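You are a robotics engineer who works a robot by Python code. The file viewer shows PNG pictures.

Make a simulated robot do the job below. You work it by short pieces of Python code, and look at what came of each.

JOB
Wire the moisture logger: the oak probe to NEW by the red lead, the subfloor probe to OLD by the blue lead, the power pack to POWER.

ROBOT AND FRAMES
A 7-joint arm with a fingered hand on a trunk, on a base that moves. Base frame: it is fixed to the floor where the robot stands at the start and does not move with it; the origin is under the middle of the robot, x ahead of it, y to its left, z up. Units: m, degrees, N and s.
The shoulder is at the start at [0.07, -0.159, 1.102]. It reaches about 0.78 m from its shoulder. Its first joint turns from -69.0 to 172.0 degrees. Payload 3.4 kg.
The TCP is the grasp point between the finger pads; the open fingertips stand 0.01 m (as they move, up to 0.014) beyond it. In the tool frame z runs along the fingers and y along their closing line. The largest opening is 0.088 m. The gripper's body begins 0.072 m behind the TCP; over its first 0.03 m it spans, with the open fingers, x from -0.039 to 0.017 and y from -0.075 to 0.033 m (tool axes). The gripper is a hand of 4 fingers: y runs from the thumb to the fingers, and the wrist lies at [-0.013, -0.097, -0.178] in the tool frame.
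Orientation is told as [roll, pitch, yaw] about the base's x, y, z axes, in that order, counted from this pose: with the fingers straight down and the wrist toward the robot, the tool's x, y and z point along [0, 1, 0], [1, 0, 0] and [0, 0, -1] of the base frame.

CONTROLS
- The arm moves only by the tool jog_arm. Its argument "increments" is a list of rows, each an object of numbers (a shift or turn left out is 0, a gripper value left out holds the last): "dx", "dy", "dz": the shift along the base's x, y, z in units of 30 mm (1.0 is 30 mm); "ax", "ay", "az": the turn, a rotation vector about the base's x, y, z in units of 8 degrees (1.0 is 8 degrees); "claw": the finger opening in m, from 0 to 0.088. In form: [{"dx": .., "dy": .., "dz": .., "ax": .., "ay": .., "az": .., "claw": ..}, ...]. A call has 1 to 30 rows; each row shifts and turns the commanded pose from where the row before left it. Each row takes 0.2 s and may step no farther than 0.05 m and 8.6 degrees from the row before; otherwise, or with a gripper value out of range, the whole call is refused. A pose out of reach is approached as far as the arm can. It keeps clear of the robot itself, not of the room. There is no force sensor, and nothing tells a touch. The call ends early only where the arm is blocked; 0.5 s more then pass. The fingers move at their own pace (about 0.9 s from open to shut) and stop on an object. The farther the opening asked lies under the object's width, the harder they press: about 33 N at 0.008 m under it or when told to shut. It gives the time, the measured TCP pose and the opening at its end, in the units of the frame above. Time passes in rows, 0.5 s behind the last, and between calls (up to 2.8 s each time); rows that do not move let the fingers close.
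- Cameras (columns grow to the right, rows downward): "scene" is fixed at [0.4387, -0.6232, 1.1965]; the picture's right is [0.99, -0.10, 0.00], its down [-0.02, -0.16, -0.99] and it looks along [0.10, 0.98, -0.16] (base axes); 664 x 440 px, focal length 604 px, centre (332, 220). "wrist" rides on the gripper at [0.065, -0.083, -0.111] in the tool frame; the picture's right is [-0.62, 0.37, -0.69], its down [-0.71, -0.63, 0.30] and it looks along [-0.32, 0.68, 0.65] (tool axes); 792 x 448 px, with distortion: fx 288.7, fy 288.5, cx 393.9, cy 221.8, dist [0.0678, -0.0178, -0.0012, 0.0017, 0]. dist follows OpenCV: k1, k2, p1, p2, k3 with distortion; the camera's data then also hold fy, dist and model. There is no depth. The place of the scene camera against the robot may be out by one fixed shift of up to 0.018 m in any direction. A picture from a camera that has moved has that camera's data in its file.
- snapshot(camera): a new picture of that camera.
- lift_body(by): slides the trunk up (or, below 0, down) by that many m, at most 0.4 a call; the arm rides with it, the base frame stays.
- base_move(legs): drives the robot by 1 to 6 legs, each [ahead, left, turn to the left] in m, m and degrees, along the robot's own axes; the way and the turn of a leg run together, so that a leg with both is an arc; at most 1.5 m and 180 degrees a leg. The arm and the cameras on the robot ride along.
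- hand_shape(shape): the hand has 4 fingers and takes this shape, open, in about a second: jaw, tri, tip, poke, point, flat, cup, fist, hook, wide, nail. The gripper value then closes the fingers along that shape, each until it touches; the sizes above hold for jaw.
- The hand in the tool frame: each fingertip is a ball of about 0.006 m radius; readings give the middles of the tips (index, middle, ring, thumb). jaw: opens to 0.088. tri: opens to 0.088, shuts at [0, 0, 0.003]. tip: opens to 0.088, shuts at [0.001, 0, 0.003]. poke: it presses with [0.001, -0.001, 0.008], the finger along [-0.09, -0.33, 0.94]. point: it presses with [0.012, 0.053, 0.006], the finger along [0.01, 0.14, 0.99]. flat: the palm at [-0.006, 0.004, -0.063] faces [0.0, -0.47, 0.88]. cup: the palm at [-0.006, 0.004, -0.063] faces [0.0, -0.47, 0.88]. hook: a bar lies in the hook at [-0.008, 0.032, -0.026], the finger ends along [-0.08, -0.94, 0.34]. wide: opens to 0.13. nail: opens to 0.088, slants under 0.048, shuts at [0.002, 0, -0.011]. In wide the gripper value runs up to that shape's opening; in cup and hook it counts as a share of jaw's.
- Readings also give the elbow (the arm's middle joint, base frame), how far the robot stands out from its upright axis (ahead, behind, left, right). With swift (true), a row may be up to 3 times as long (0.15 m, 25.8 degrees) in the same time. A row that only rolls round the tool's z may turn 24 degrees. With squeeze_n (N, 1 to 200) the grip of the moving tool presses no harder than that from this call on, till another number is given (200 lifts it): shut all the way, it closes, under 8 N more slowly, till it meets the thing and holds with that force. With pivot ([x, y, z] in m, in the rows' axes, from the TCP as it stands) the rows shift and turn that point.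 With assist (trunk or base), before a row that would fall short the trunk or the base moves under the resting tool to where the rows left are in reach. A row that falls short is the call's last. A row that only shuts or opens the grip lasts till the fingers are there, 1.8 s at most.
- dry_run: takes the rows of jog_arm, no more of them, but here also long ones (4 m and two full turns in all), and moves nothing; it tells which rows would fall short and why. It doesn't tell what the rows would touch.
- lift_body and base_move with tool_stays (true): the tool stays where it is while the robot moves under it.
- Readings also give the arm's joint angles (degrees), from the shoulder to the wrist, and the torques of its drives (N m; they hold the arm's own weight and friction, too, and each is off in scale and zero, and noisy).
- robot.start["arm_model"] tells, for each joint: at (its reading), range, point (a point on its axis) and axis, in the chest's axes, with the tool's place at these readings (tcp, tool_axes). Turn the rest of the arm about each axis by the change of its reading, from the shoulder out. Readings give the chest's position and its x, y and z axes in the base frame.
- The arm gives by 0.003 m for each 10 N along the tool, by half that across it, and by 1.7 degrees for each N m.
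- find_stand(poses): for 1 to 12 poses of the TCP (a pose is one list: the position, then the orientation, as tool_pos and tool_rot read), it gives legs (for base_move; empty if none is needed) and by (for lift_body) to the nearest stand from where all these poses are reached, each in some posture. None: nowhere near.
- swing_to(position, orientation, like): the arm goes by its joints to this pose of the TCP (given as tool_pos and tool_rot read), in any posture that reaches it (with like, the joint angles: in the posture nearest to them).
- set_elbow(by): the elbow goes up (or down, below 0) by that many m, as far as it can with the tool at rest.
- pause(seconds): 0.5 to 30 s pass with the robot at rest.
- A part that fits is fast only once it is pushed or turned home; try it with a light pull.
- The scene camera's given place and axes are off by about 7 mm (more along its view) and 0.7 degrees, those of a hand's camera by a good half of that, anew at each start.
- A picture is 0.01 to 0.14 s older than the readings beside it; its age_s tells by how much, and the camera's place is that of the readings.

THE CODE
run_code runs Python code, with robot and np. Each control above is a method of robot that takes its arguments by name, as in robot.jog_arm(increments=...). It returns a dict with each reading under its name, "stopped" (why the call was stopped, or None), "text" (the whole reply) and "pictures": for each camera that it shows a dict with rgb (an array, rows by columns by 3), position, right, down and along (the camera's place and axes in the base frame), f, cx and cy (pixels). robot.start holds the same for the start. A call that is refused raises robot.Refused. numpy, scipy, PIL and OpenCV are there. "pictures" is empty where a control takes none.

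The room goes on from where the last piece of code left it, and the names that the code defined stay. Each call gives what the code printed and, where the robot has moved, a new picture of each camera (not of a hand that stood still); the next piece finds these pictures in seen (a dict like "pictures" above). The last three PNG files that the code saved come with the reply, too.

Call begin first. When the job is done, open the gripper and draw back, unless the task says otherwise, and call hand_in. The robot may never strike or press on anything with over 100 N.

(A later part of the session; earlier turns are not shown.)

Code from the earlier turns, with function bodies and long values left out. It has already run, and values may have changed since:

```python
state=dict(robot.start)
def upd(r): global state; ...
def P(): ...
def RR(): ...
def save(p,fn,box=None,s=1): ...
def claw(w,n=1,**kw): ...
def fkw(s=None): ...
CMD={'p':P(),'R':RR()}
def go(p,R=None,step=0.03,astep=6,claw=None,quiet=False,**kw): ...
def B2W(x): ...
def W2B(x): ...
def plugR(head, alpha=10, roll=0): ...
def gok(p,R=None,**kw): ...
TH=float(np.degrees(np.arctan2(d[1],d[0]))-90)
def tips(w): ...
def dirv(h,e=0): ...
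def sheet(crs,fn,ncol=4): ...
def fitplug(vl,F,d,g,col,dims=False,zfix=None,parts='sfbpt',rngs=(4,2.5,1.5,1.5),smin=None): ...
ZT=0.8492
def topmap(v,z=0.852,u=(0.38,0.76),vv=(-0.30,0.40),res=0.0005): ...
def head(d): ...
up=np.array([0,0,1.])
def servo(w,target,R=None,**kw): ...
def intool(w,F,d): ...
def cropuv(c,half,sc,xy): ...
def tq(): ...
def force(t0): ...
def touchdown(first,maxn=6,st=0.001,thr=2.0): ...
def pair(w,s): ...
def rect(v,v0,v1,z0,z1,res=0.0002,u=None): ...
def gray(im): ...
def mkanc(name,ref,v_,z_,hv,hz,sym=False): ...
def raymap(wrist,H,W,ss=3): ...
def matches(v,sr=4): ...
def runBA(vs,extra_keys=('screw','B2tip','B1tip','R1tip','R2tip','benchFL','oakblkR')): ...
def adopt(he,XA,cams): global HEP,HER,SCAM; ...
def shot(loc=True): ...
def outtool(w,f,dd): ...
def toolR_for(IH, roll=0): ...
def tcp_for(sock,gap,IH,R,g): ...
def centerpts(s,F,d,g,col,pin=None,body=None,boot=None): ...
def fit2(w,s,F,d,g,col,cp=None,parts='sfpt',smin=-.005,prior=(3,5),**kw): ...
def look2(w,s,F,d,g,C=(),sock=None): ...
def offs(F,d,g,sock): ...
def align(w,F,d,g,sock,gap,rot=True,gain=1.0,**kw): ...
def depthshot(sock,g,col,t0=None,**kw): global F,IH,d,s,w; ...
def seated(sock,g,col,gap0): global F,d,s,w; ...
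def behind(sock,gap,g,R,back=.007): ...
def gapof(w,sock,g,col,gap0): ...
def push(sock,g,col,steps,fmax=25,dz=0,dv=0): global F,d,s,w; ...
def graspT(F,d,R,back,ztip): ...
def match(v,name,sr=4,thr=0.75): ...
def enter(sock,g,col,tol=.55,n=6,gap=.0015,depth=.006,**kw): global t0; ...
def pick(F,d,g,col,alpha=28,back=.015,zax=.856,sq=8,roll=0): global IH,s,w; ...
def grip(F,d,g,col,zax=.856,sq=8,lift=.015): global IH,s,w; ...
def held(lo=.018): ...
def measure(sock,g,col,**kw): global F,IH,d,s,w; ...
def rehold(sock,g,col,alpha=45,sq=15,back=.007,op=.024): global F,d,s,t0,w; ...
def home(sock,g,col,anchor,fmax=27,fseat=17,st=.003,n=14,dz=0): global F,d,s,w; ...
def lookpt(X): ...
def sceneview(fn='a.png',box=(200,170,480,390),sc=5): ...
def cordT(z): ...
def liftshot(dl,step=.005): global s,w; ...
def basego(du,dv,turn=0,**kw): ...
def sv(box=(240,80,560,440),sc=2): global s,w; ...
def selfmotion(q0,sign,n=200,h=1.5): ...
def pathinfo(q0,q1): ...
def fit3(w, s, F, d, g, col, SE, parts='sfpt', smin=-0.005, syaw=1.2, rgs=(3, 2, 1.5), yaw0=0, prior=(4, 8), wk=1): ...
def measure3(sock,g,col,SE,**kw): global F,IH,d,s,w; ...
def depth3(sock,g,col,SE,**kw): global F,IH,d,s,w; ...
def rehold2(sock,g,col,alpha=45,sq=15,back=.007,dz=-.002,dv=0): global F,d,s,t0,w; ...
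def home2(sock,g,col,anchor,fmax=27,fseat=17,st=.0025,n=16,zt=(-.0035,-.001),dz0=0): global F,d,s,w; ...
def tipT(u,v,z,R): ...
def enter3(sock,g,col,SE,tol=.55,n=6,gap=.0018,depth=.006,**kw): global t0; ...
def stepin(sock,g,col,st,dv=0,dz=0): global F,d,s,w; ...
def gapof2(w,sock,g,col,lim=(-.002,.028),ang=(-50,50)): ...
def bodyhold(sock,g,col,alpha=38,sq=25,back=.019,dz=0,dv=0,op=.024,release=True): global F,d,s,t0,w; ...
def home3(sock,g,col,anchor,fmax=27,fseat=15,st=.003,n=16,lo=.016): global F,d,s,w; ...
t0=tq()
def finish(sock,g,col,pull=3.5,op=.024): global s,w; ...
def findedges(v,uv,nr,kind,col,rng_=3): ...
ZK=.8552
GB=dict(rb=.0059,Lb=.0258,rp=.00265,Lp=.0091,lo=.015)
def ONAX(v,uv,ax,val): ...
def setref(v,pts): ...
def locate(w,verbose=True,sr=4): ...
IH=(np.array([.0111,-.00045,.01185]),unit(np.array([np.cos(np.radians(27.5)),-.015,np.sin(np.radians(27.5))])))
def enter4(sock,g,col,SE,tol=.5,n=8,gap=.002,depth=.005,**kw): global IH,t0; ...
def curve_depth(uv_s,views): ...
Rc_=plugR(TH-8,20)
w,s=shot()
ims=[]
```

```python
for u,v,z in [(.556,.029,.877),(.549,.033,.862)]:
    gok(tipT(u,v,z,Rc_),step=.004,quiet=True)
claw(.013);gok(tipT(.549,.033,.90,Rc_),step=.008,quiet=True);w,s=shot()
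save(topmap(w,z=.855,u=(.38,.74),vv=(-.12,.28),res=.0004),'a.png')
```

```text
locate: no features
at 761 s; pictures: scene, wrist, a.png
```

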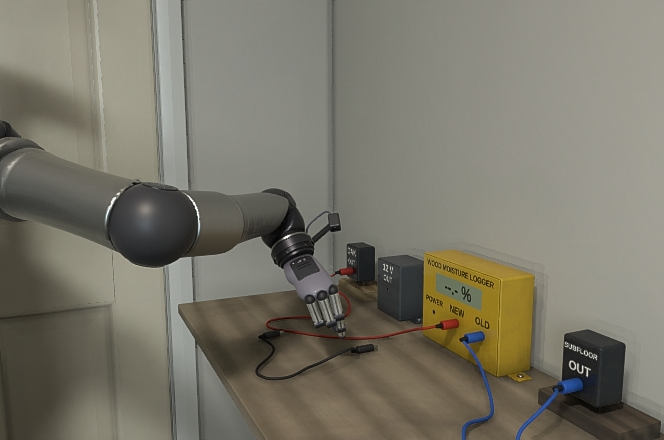

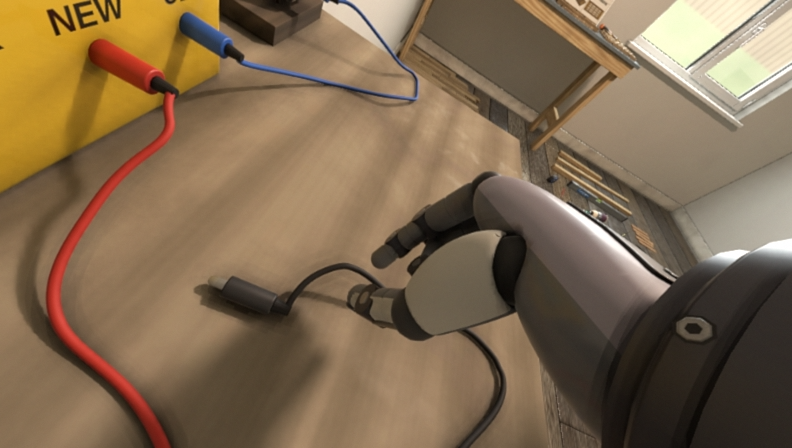

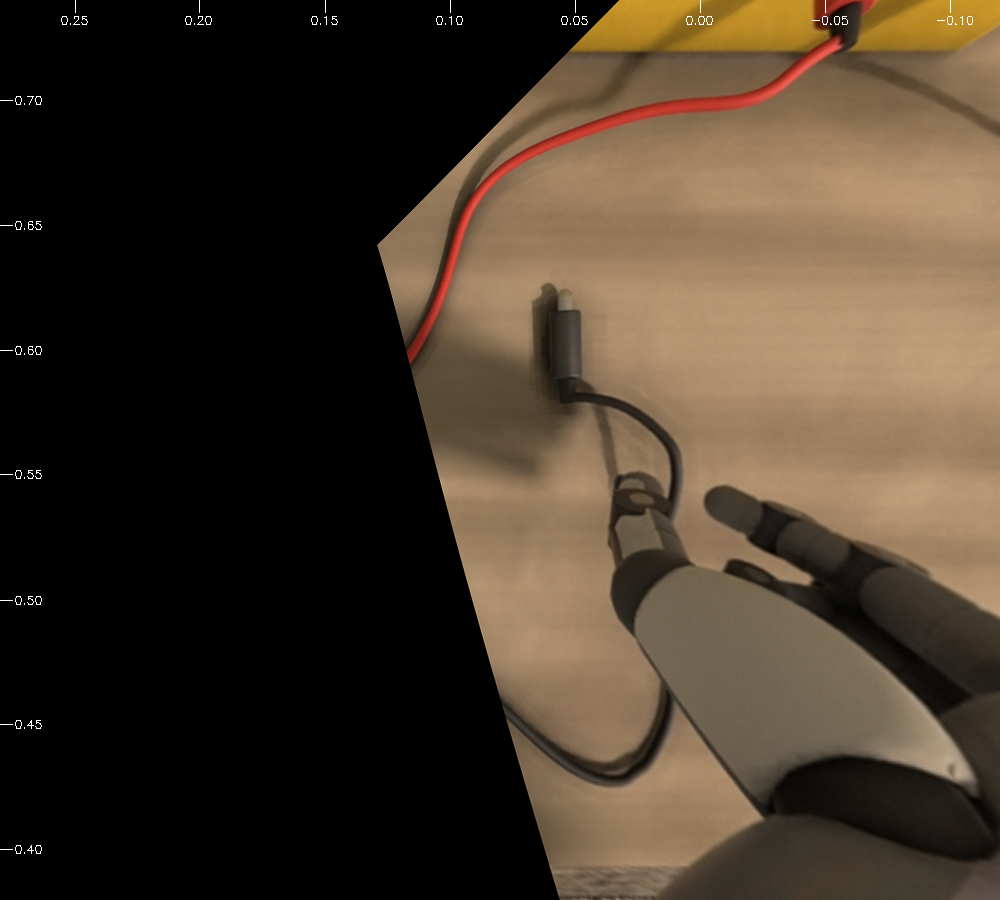

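```python
F,d=B2W([.615,.053,ZK]),dirv(TH+2,0)
F,d,_=fitplug([w],F,d,GB,'black',zfix=ZK,parts='sfbpt')
gok(B2W([.59,.05,.92]),plugR(TH,15),step=.01);upd(robot.hand_shape(shape='nail'));print(state['fingertips'])
ims=[]
for o in(.03,.022,.016,.012):
    claw(o);w,s=shot(False);print(o,state['grip_width'],state['fingertips']);ims.append(pair(w,s))
sheet(ims,'a.png',1)
```

```text
plug F [0.615  0.0542 0.8552] head(bench) 1.0 elev 0.0 dims  med res 0.16
  read-cmd mm [1.4 2.3 0.3] deg [ 0.3 -0.4 -0.1] | fk-cmd [1.  2.2 1.9] [ 0.1 -0.4 -0.1] grip 0.0146
[[0.0004, 0.0446, 0.0029], [-0.0078, -0.0028, -0.0408], [-0.0209, -0.0059, -0.0468], [0.0001, -0.0488, 0.0007]]
0.03 0.0309 [[0.0015, 0.0204, -0.0114], [-0.008, -0.0034, -0.039], [-0.0209, -0.0065, -0.0457], [0.0015, -0.0216, -0.012]]
0.022 0.0234 [[0.0022, 0.0173, -0.011], [-0.0068, -0.0031, -0.0395], [-0.0209, -0.0065, -0.0457], [0.002, -0.0174, -0.0125]]
0.016 0.0162 [[0.0018, 0.0133, -0.0102], [-0.007, -0.0028, -0.04], [-0.0205, -0.0057, -0.0471], [0.0016, -0.0132, -0.0103]]
0.012 0.0116 [[0.0019, 0.0125, -0.0097], [-0.007, -0.0028, -0.04], [-0.0215, -0.0062, -0.0453], [0.0017, -0.0119, -0.0108]]
at 769 s; pictures: scene, wrist, a.png
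```

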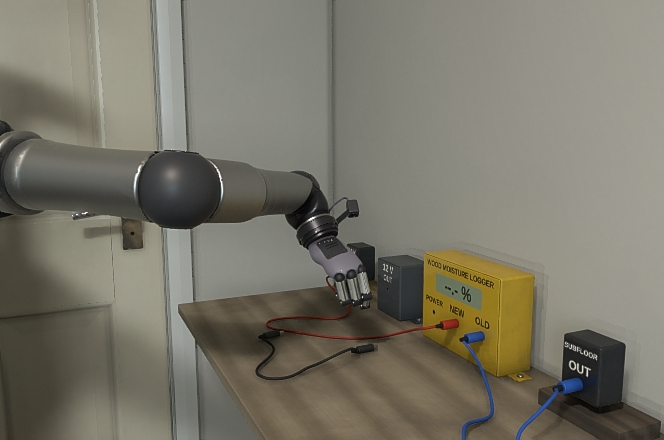

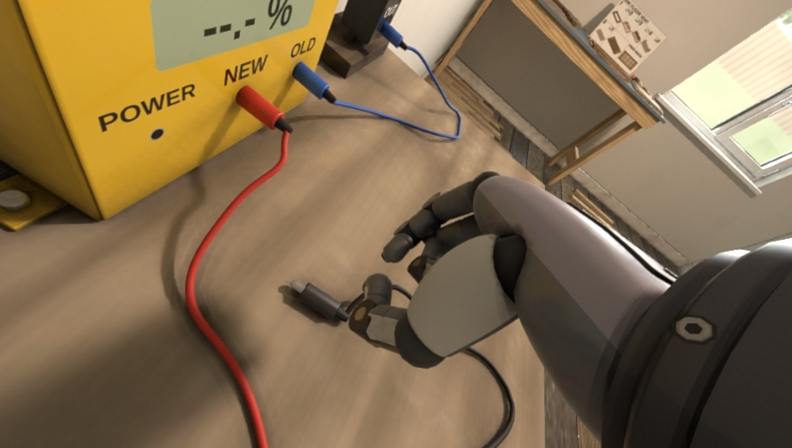

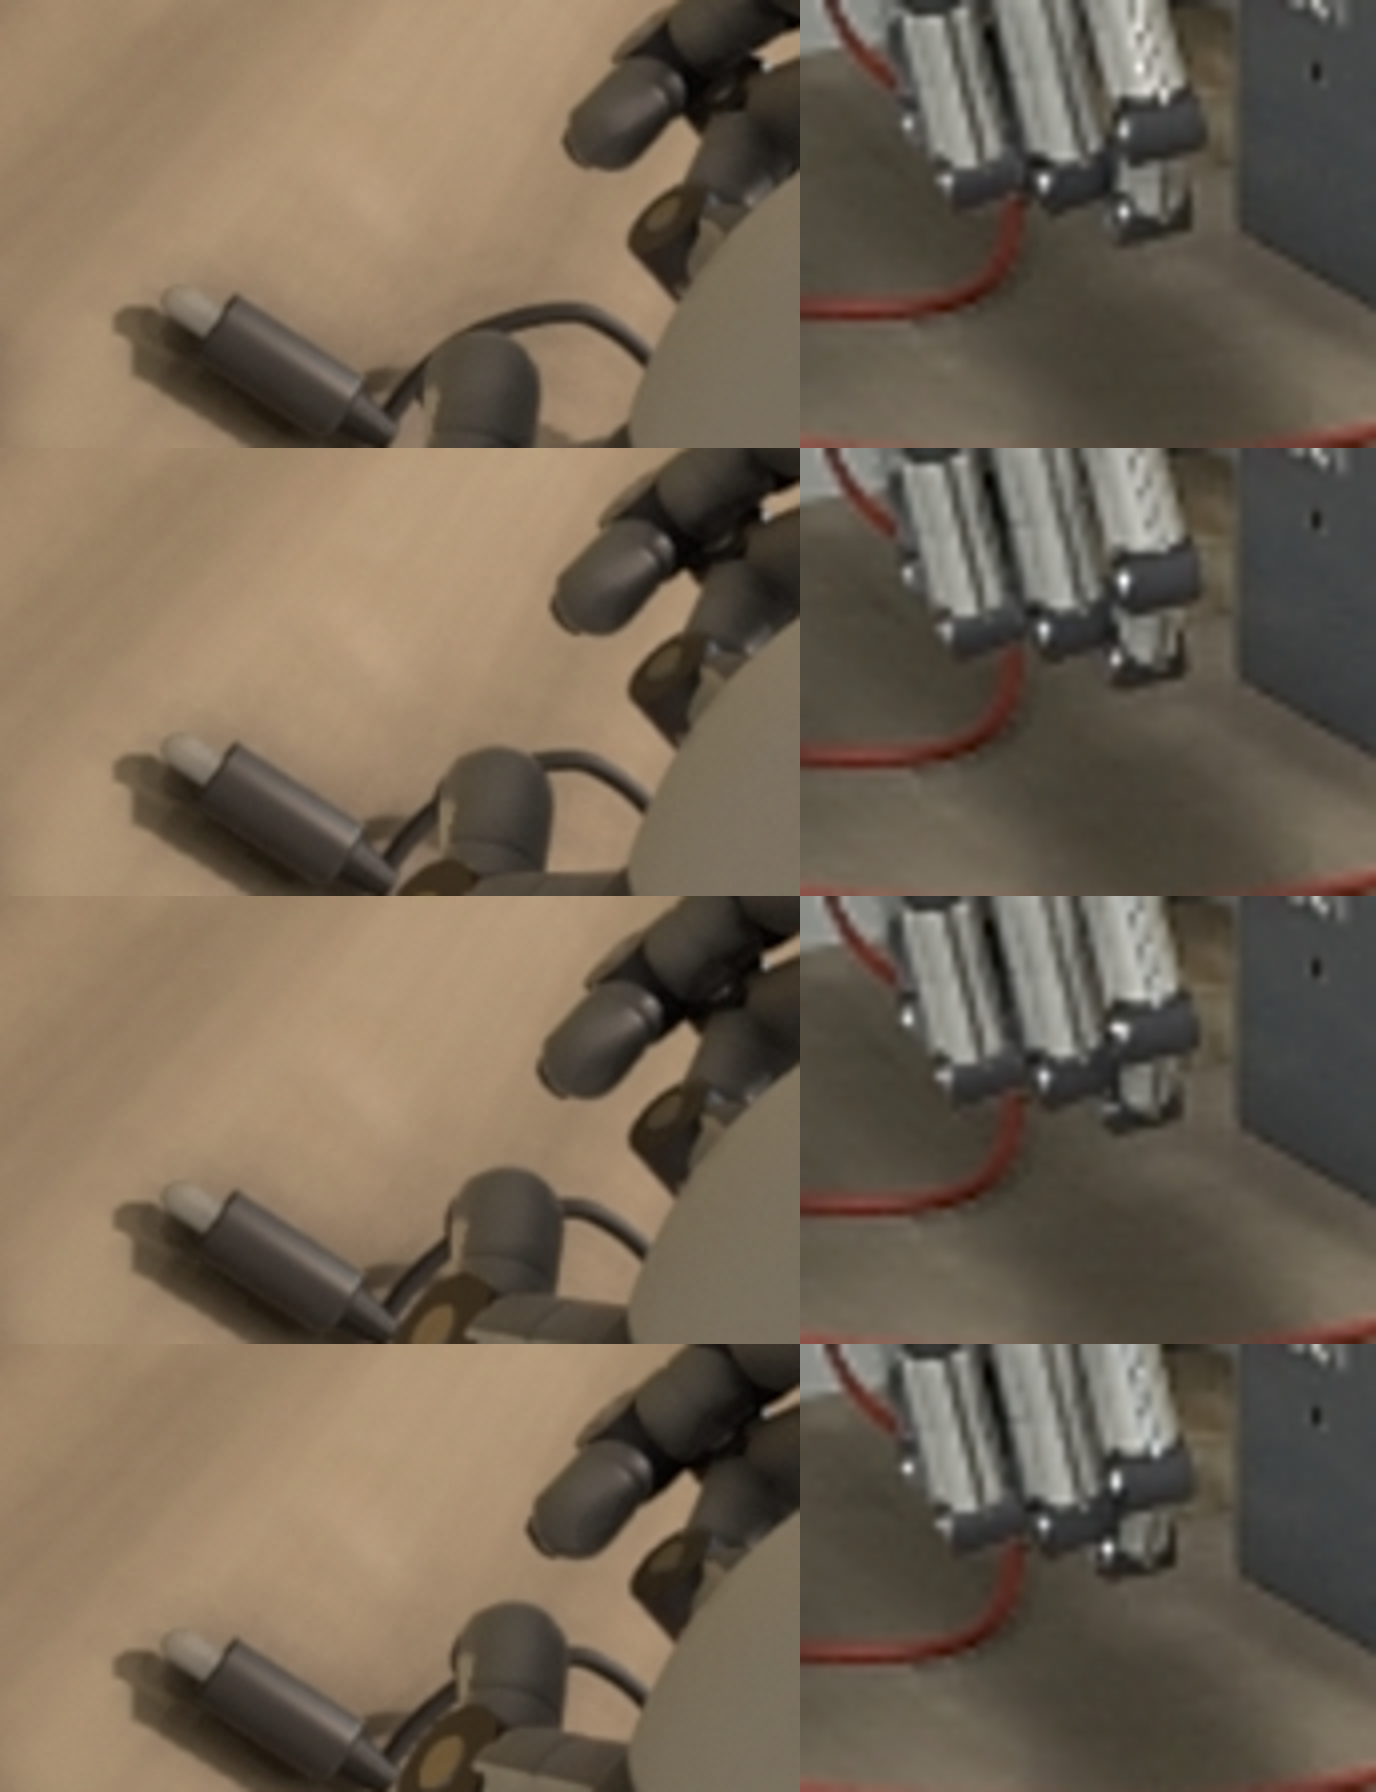

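```python
TN=np.array([.002,0,-.011])
def graspN(F,d,R,back,ztip):
    C=F-back*d;C[2]=ztip;return C-R@TN
def pickN(F,d,alpha=18,back=.015,op=.022,n=10):
    global w,s,IH
    claw(op);Rg=plugR(head(d),alpha);w,s=shot()
    servo(w,graspN(F,d,Rg,back,ZT+.026),Rg,step=.01);w,s=shot()
    F,d,_=fitplug([w],F,d,GB,'black',zfix=ZK,parts='sfpt',smin=-.008);intool(w,F,d);Rg=plugR(head(d),alpha)
    servo(w,graspN(F,d,Rg,back,ZT+.016),Rg,step=.004);w,s=shot()
    F,d,_=fitplug([w],F,d,GB,'black',zfix=ZK,parts='sfpt',smin=-.008);intool(w,F,d);print('tips z',tips(w)[[0,3],2]-ZT)
    return F,d
F,d=pickN(F,d);look2(w,s,F,d,GB)
```

```text
locate n=6 shift [ 0.2 -0.2 -1. ] rms px 0.05 sd [0.1  0.1  0.15]
  read-cmd mm [0.2 1.3 0.5] deg [ 0.1  0.3 -0.3] | fk-cmd [0.5 0.9 1.3] [ 0.   0.1 -0.3] grip 0.0207
locate n=1 shift [ 0.   0.2 -0.2] rms px 0.0 sd [0.36 0.35 0.35]
plug F [0.6141 0.0516 0.8552] head(bench) 1.0 elev -0.0 dims  med res 0.25
in tool: F [10.3  2.1 13.2] yaw -0.1 alpha 17.5
  read-cmd mm [1.9 2.  0.6] deg [ 0.1  0.  -0. ] | fk-cmd [1.4 2.3 0.7] [ 0.1 -0.1  0. ] grip 0.0207
locate n=1 shift [ 0.2  0.4 -0.1] rms px 0.0 sd [0.38 0.36 0.32]
plug F [0.6144 0.0513 0.8552] head(bench) 1.5 elev -0.0 dims  med res 0.36
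in tool: F [11.7  0.8  2. ] yaw -0.1 alpha 18.2
tips z [0.0142 0.0159]
at 773 s; pictures: scene, wrist, a.png
```

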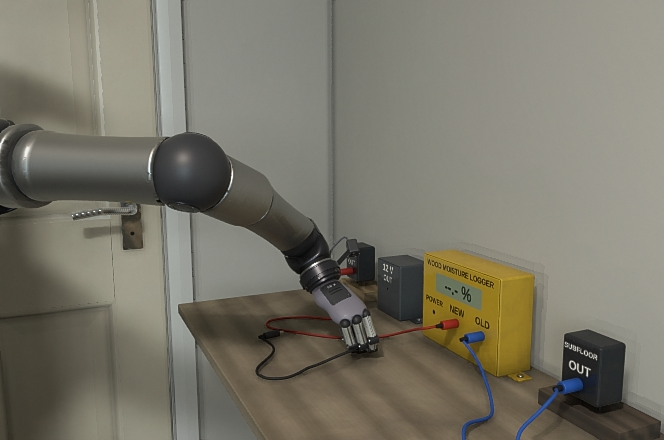

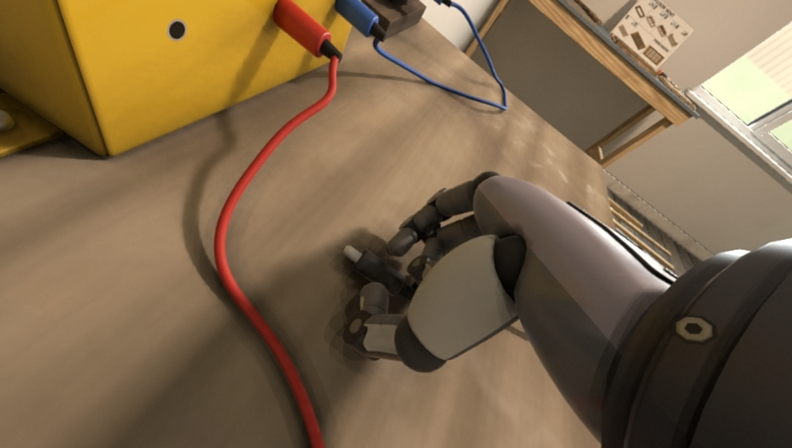

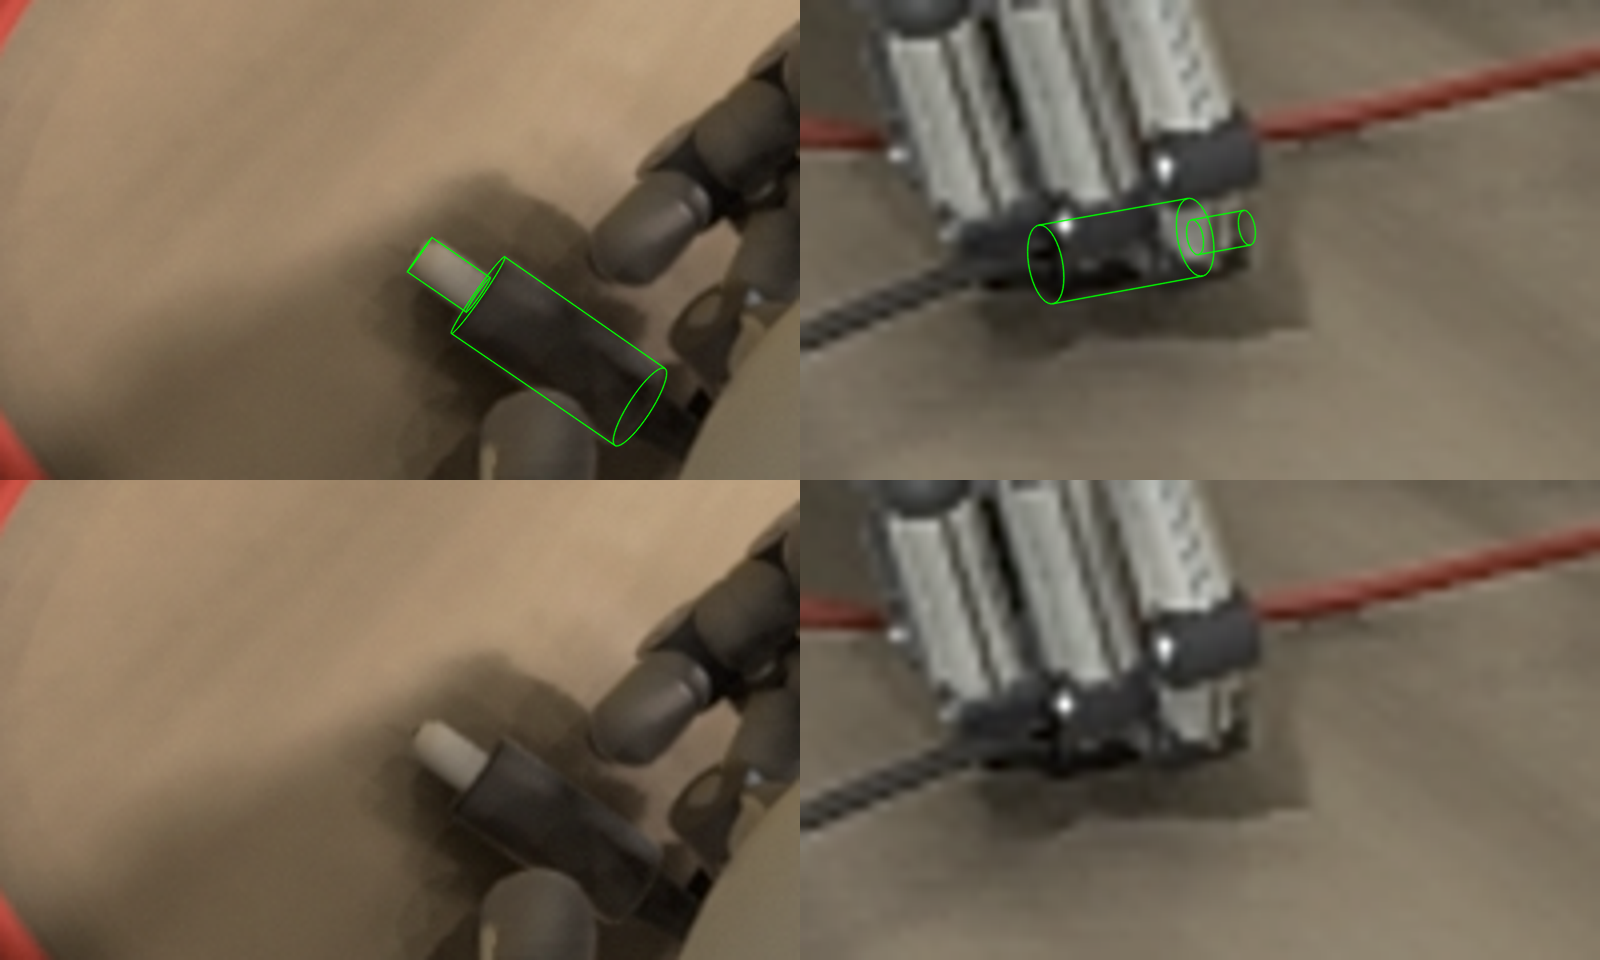

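```python
def touchdown(n=12,fz=2.2,zmax=.012):
    global t0,w,s
    go(CMD['p']-.0015*up,quiet=True);t0=tq()
    for i in range(n):
        go(CMD['p']-.001*up,quiet=True);f=force(t0);p_=(P()+fkw()[0])/2;zt=(p_+RR()@TN)[2]-ZT;print('  tip z',round(zt*1e3,1),'cmd',round(CMD['p'][2],4),'F',W2B(f).round(1),state['fingertips'][0],state['fingertips'][3])
        if f[2]>fz and zt<zmax: break
    w,s=shot()
go(CMD['p']+B2W([-.0015,-.0003,0]),quiet=True)
touchdown()
F,d,_=fitplug([w],F,d,GB,'black',zfix=ZK,parts='sfpt',smin=-.008);intool(w,F,d);print('tips z',tips(w)[[0,3],2]-ZT);look2(w,s,F,d,GB)
```

```text
tip z 12.6 cmd 0.851 F [ 0.1 -0.5 -1.3] [0.0014, 0.0173, -0.01] [0.0026, -0.0159, -0.0115]
  tip z 12.5 cmd 0.85 F [-0.1 -0.1 -0.6] [0.0014, 0.0173, -0.01] [0.0026, -0.0159, -0.0115]
  tip z 11.0 cmd 0.849 F [ 0.1 -0.2 -1. ] [0.0014, 0.0173, -0.01] [0.0026, -0.0159, -0.0115]
  tip z 10.6 cmd 0.848 F [ 0.1 -0.4 -0.8] [0.0014, 0.0173, -0.01] [0.0026, -0.0159, -0.0115]
  tip z 8.9 cmd 0.847 F [ 0.   0.1 -0.1] [0.0014, 0.0173, -0.01] [0.0026, -0.0159, -0.0115]
  tip z 8.3 cmd 0.846 F [ 0.2 -0.2  1.3] [0.0014, 0.0173, -0.01] [0.0026, -0.0159, -0.0115]
  tip z 7.5 cmd 0.845 F [ 1.1 -1.3  1.4] [0.0019, 0.0171, -0.011] [0.0025, -0.0173, -0.0119]
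  tip z 7.3 cmd 0.844 F [ 0.1 -1.8  4.2] [0.0019, 0.0171, -0.011] [0.0025, -0.0173, -0.0119]
locate: no features
plug F [0.6137 0.0502 0.8552] head(bench) 0.2 elev -0.1 dims  med res 0.28
in tool: F [17.   0.6 -4.8] yaw 1.1 alpha 18.3
tips z [0.0072 0.0081]
at 778 s; pictures: scene, wrist, a.png
```

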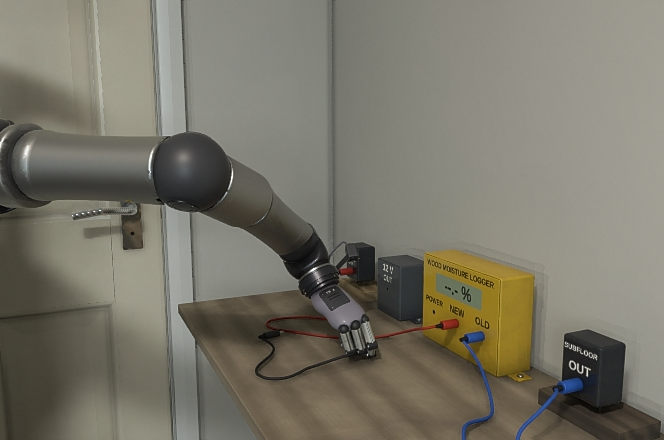

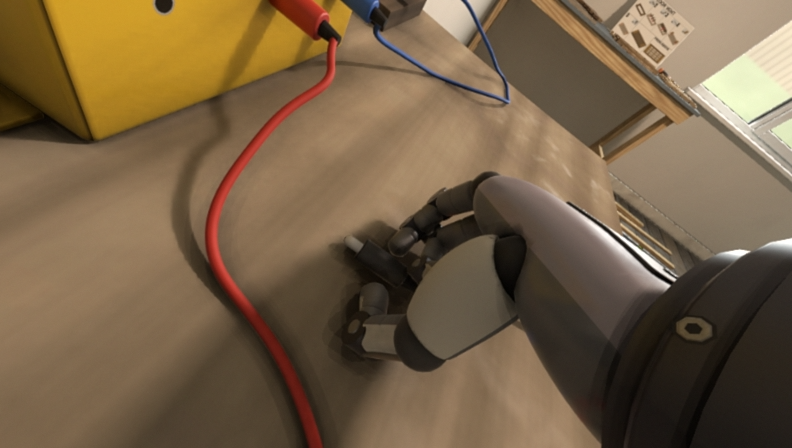

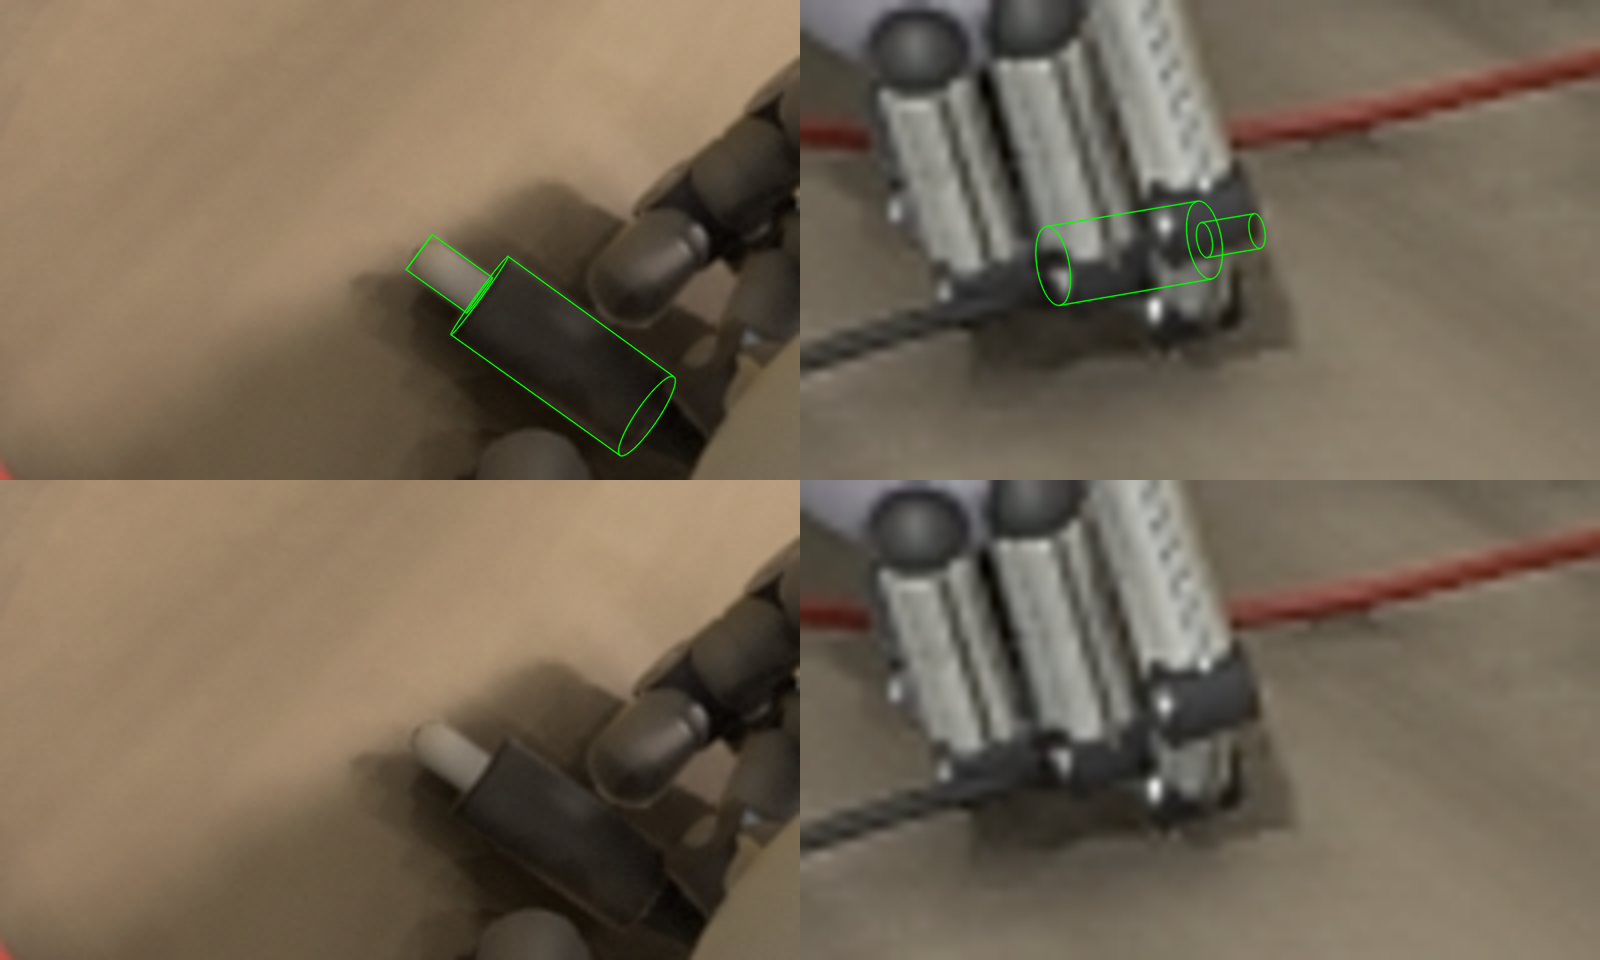

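```python
claw(0.0,squeeze_n=6);print(state['grip_width'],state['fingertips'],W2B(force(t0)).round(1));w,s=shot()
F,d,_=fitplug([w],F,d,GB,'black',zfix=ZK,parts='sfpt',smin=-.006);IH=intool(w,F,d);print('tips z',tips(w)[[0,3],2]-ZT);look2(w,s,F,d,GB)
```

```text
0.0094 [[0.0028, 0.0071, -0.0096], [-0.007, -0.0028, -0.04], [-0.0215, -0.0062, -0.0453], [0.0018, -0.0118, -0.0116]] [ 1.3 -0.9  2.3]
locate: no features
plug F [0.6123 0.0507 0.8552] head(bench) 1.3 elev 0.0 dims  med res 0.12
in tool: F [15.5  2.  -5.5] yaw 0.0 alpha 18.3
tips z [0.0059 0.0075]
at 779 s; pictures: scene, wrist, a.png
```

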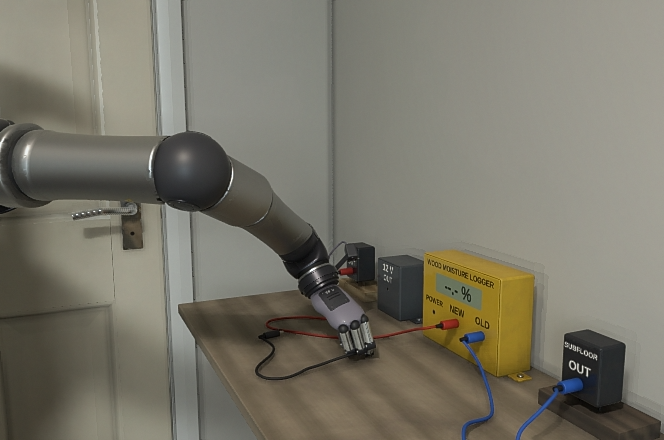

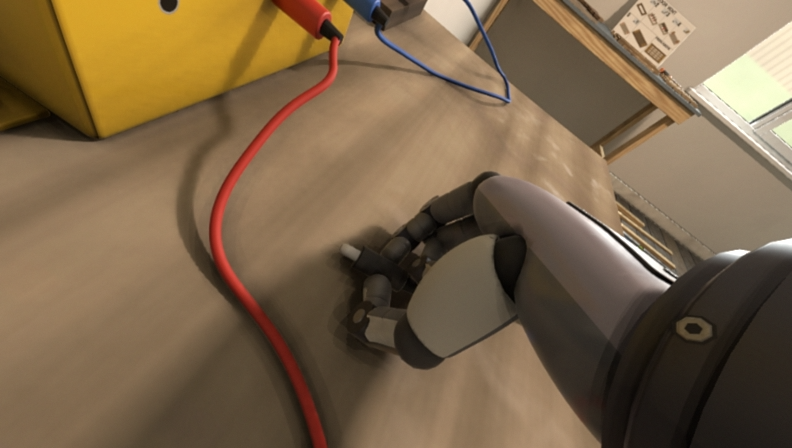

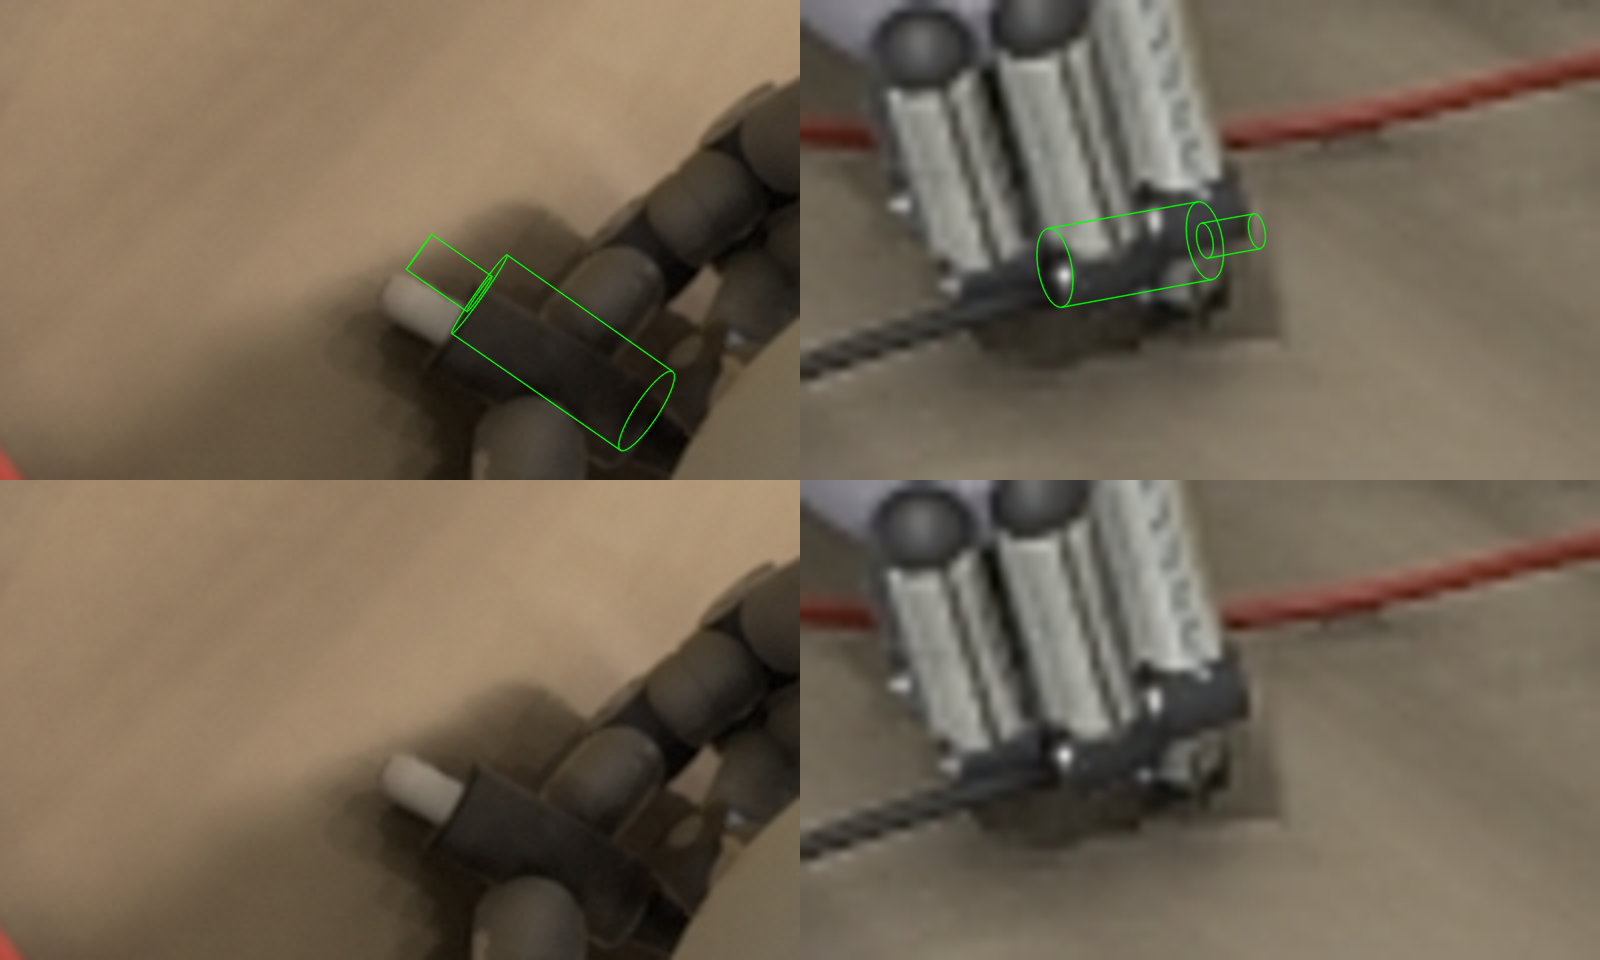

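```python
F=F+B2W([.001,.0055,0]);d=dirv(TH+5,0)
F,d,_=fitplug([w],F,d,GB,'black',zfix=ZK,parts='sfpt',smin=-.006);IH=intool(w,F,d)
claw(0.0,squeeze_n=12);print(state['grip_width'],state['fingertips'],W2B(force(t0)).round(1));upd(robot.pause(seconds=.6));print(state['grip_width'],state['fingertips']);w,s=shot()
F,d,_=fitplug([w],F,d,GB,'black',zfix=ZK,parts='sfpt',smin=-.006,rngs=(6,4,2.5,1.5));IH=intool(w,F,d);print('tips z',tips(w)[[0,3],2]-ZT);look2(w,s,F,d,GB)
```

```text
plug F [0.6125 0.0568 0.8552] head(bench) 7.3 elev -0.0 dims  med res 0.25
in tool: F [15.9 -4.1 -5.4] yaw -6.0 alpha 18.3
0.0065 [[0.0041, 0.0071, -0.0107], [-0.0076, -0.003, -0.0455], [-0.021, -0.006, -0.051], [0.0022, -0.0109, -0.0123]] [0.4 0.5 1.4]
0.0064 [[0.0041, 0.0071, -0.0107], [-0.0064, -0.0011, -0.0489], [-0.0209, -0.0046, -0.0544], [0.0022, -0.0109, -0.0123]]
locate: no features
plug F [0.6128 0.0577 0.8552] head(bench) 9.5 elev -0.0 dims  med res 0.31
in tool: F [16.3 -4.6 -5.6] yaw -8.2 alpha 18.3
tips z [0.007  0.0079]
at 781 s; pictures: scene, wrist, a.png
```

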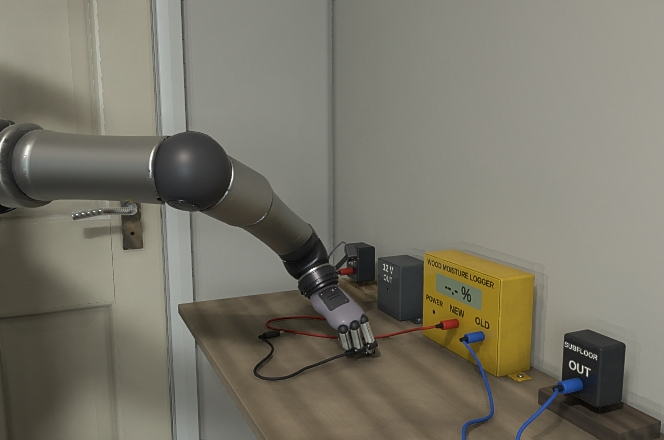

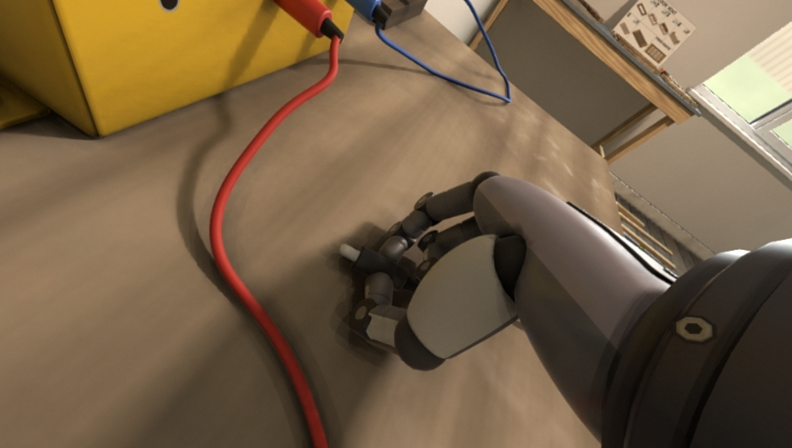

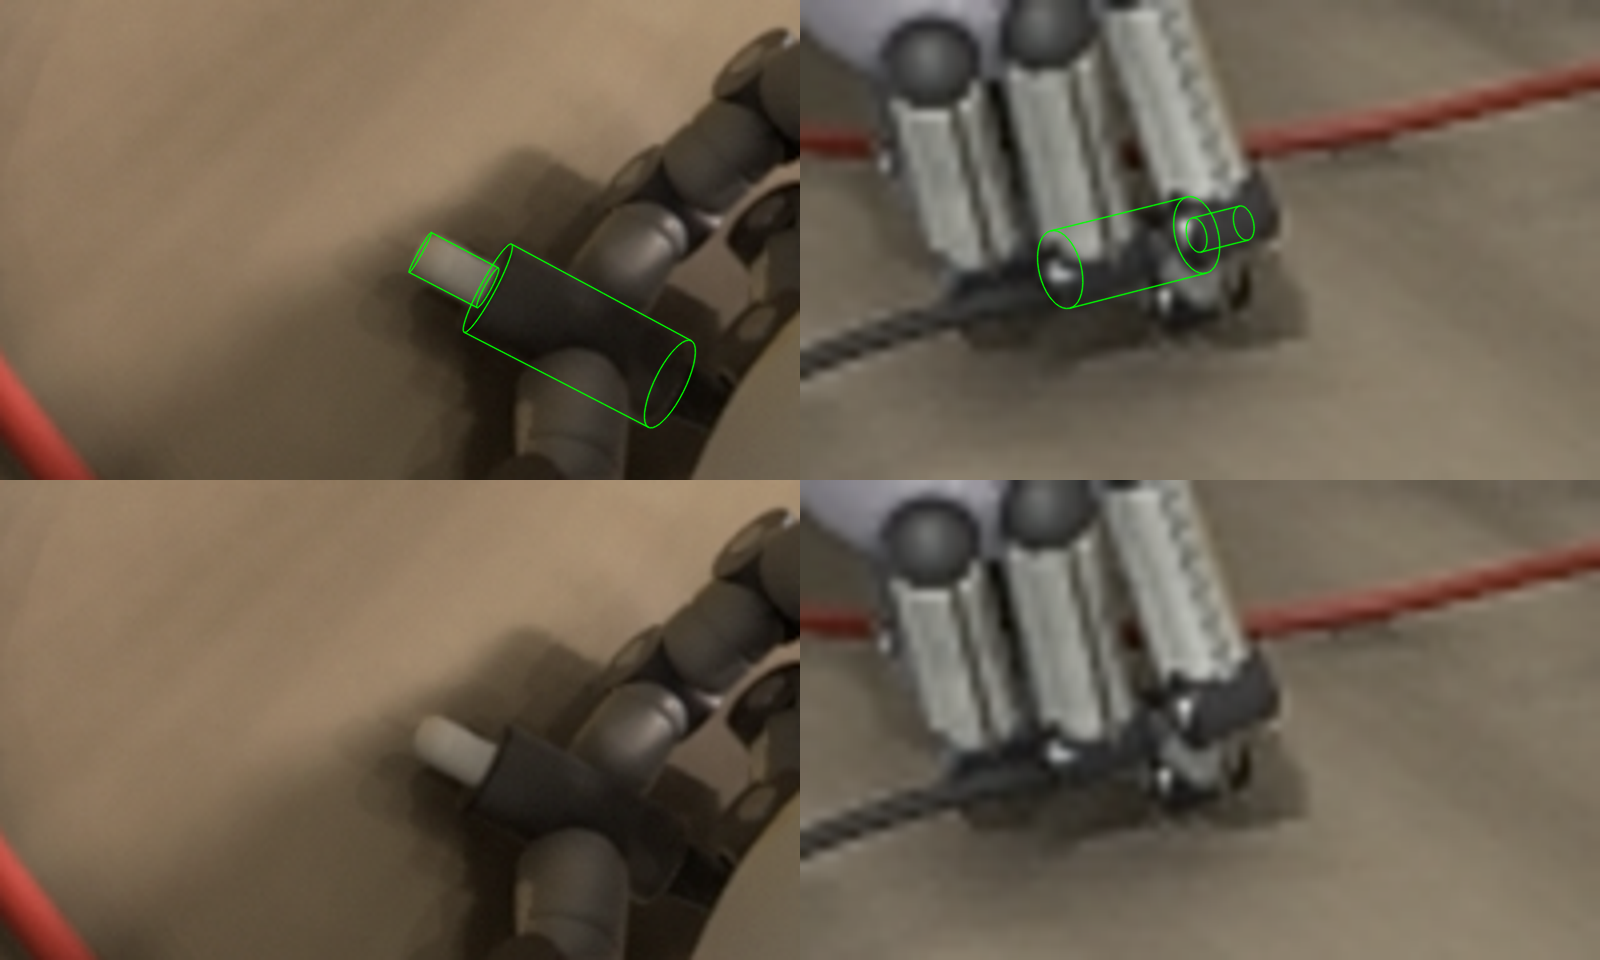

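```python
go(CMD['p']+.014*up,step=.004);w,s=shot();print(state['grip_width'],state['fingertips'])
F,d=outtool(w,*IH);F,d,_=fitplug([w],F,d,GB,'black',parts='sfpt',smin=-.006);IH1=intool(w,F,d);look2(w,s,F,d,GB)
```

```text
read-cmd mm [ 0.6  0.6 -0.1] deg [ 0.1 -0.1 -0. ] | fk-cmd [0.2 0.6 1.4] [ 0.2 -0.1 -0.1] grip 0.0048
locate n=1 shift [-0.2  0.3 -0.6] rms px 0.01 sd [0.38 0.35 0.33]
0.0048 [[0.0031, 0.0071, -0.0104], [-0.0064, -0.0011, -0.0489], [-0.0212, -0.0029, -0.055], [0.002, -0.0128, -0.0111]]
plug F [0.6123 0.0529 0.8628] head(bench) 4.9 elev -7.5 dims  med res 0.36
in tool: F [14.1 -2.  -0.6] yaw -3.5 alpha 25.8
at 782 s; pictures: scene, wrist, a.png
```

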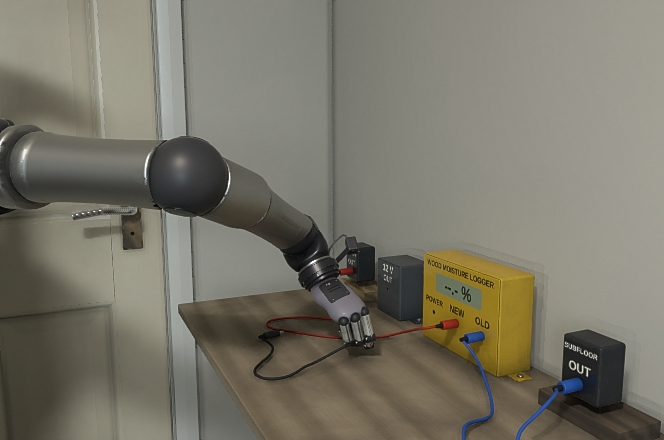

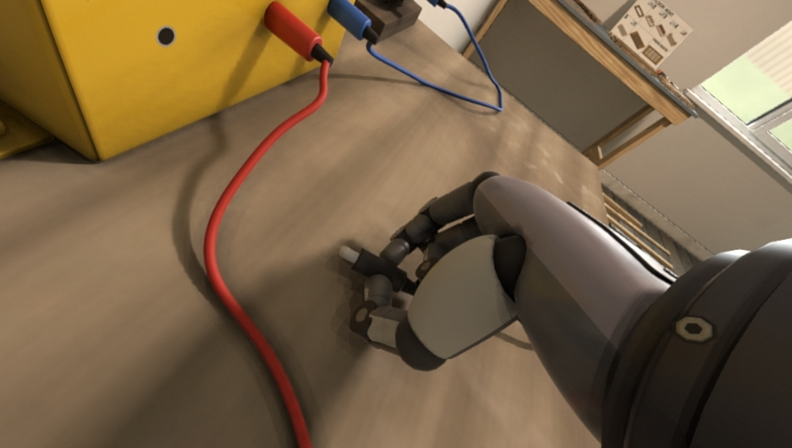

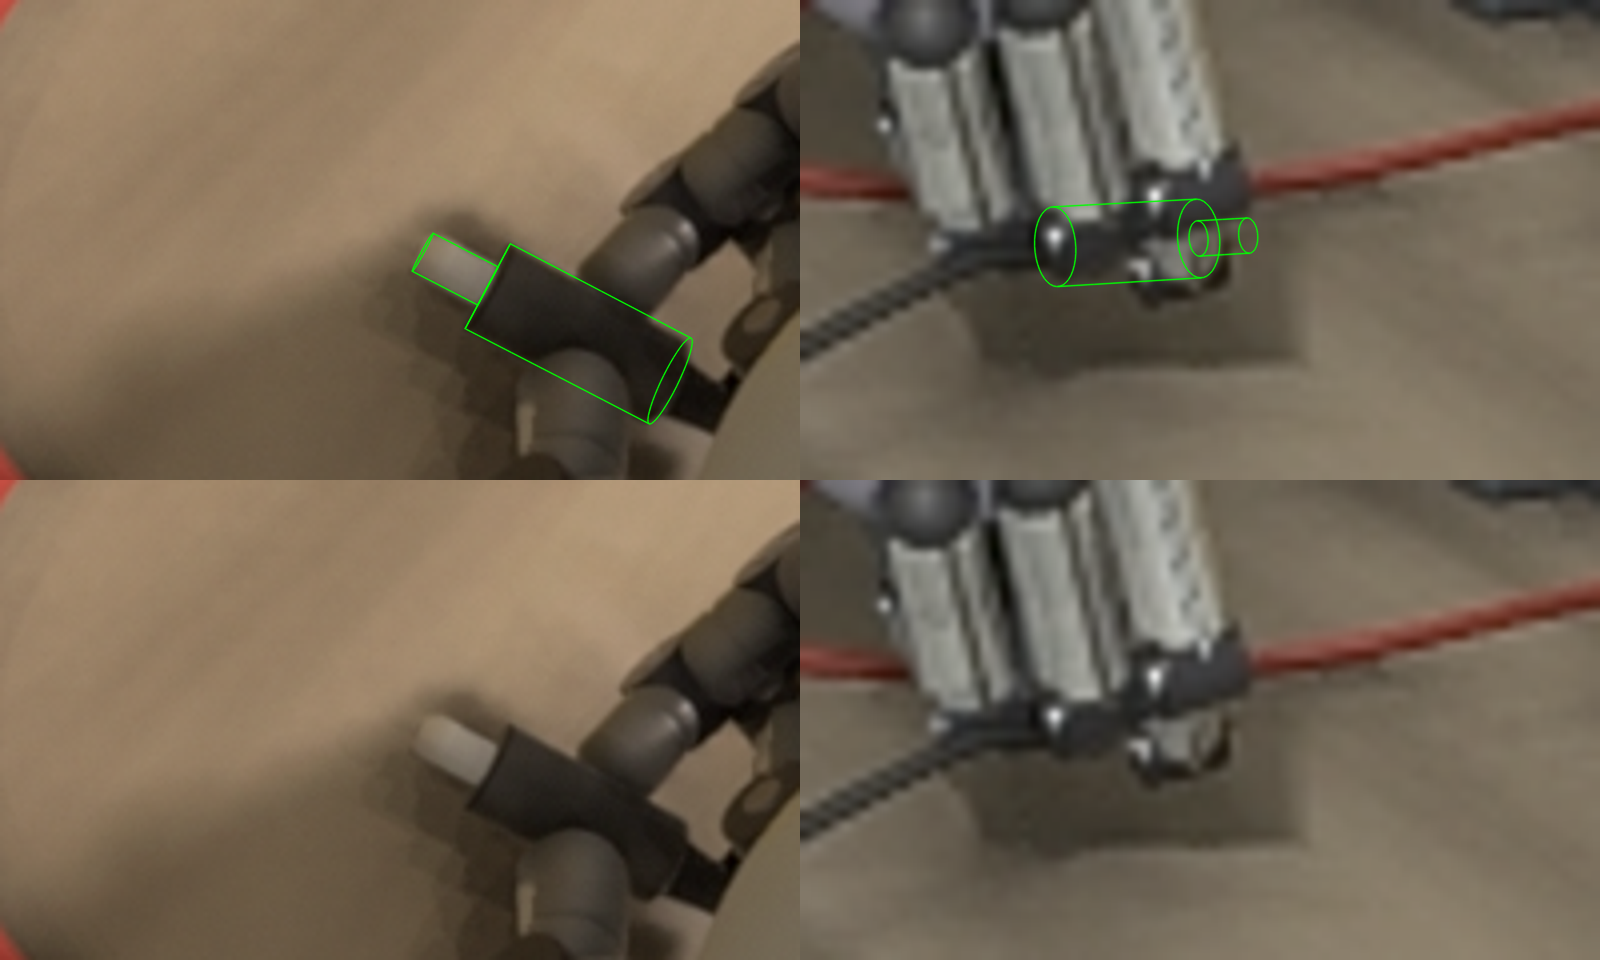

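```python
Rv=plugR(TH-32,22)
gok(B2W([.60,.05,.885]),step=.008,quiet=True);gok(B2W([.635,.035,.895]),Rv,step=.008,astep=4);w,s=shot();print(state['fingertips'])
F,d=outtool(w,*IH);look2(w,s,F,d,GB)
```

```text
read-cmd mm [ 0.5  0.8 -1.4] deg [ 0.2 -0.1 -0.1] | fk-cmd [-0.2  0.8 -0. ] [ 0.1 -0.1 -0.1] grip 0.0048
locate n=6 shift [ 1.   0.1 -0.6] rms px 0.11 sd [0.03 0.07 0.11]
[[0.0031, 0.0071, -0.0104], [-0.0064, -0.0011, -0.0489], [-0.0212, -0.0029, -0.055], [0.002, -0.0128, -0.0111]]
at 786 s; pictures: scene, wrist, a.png
```

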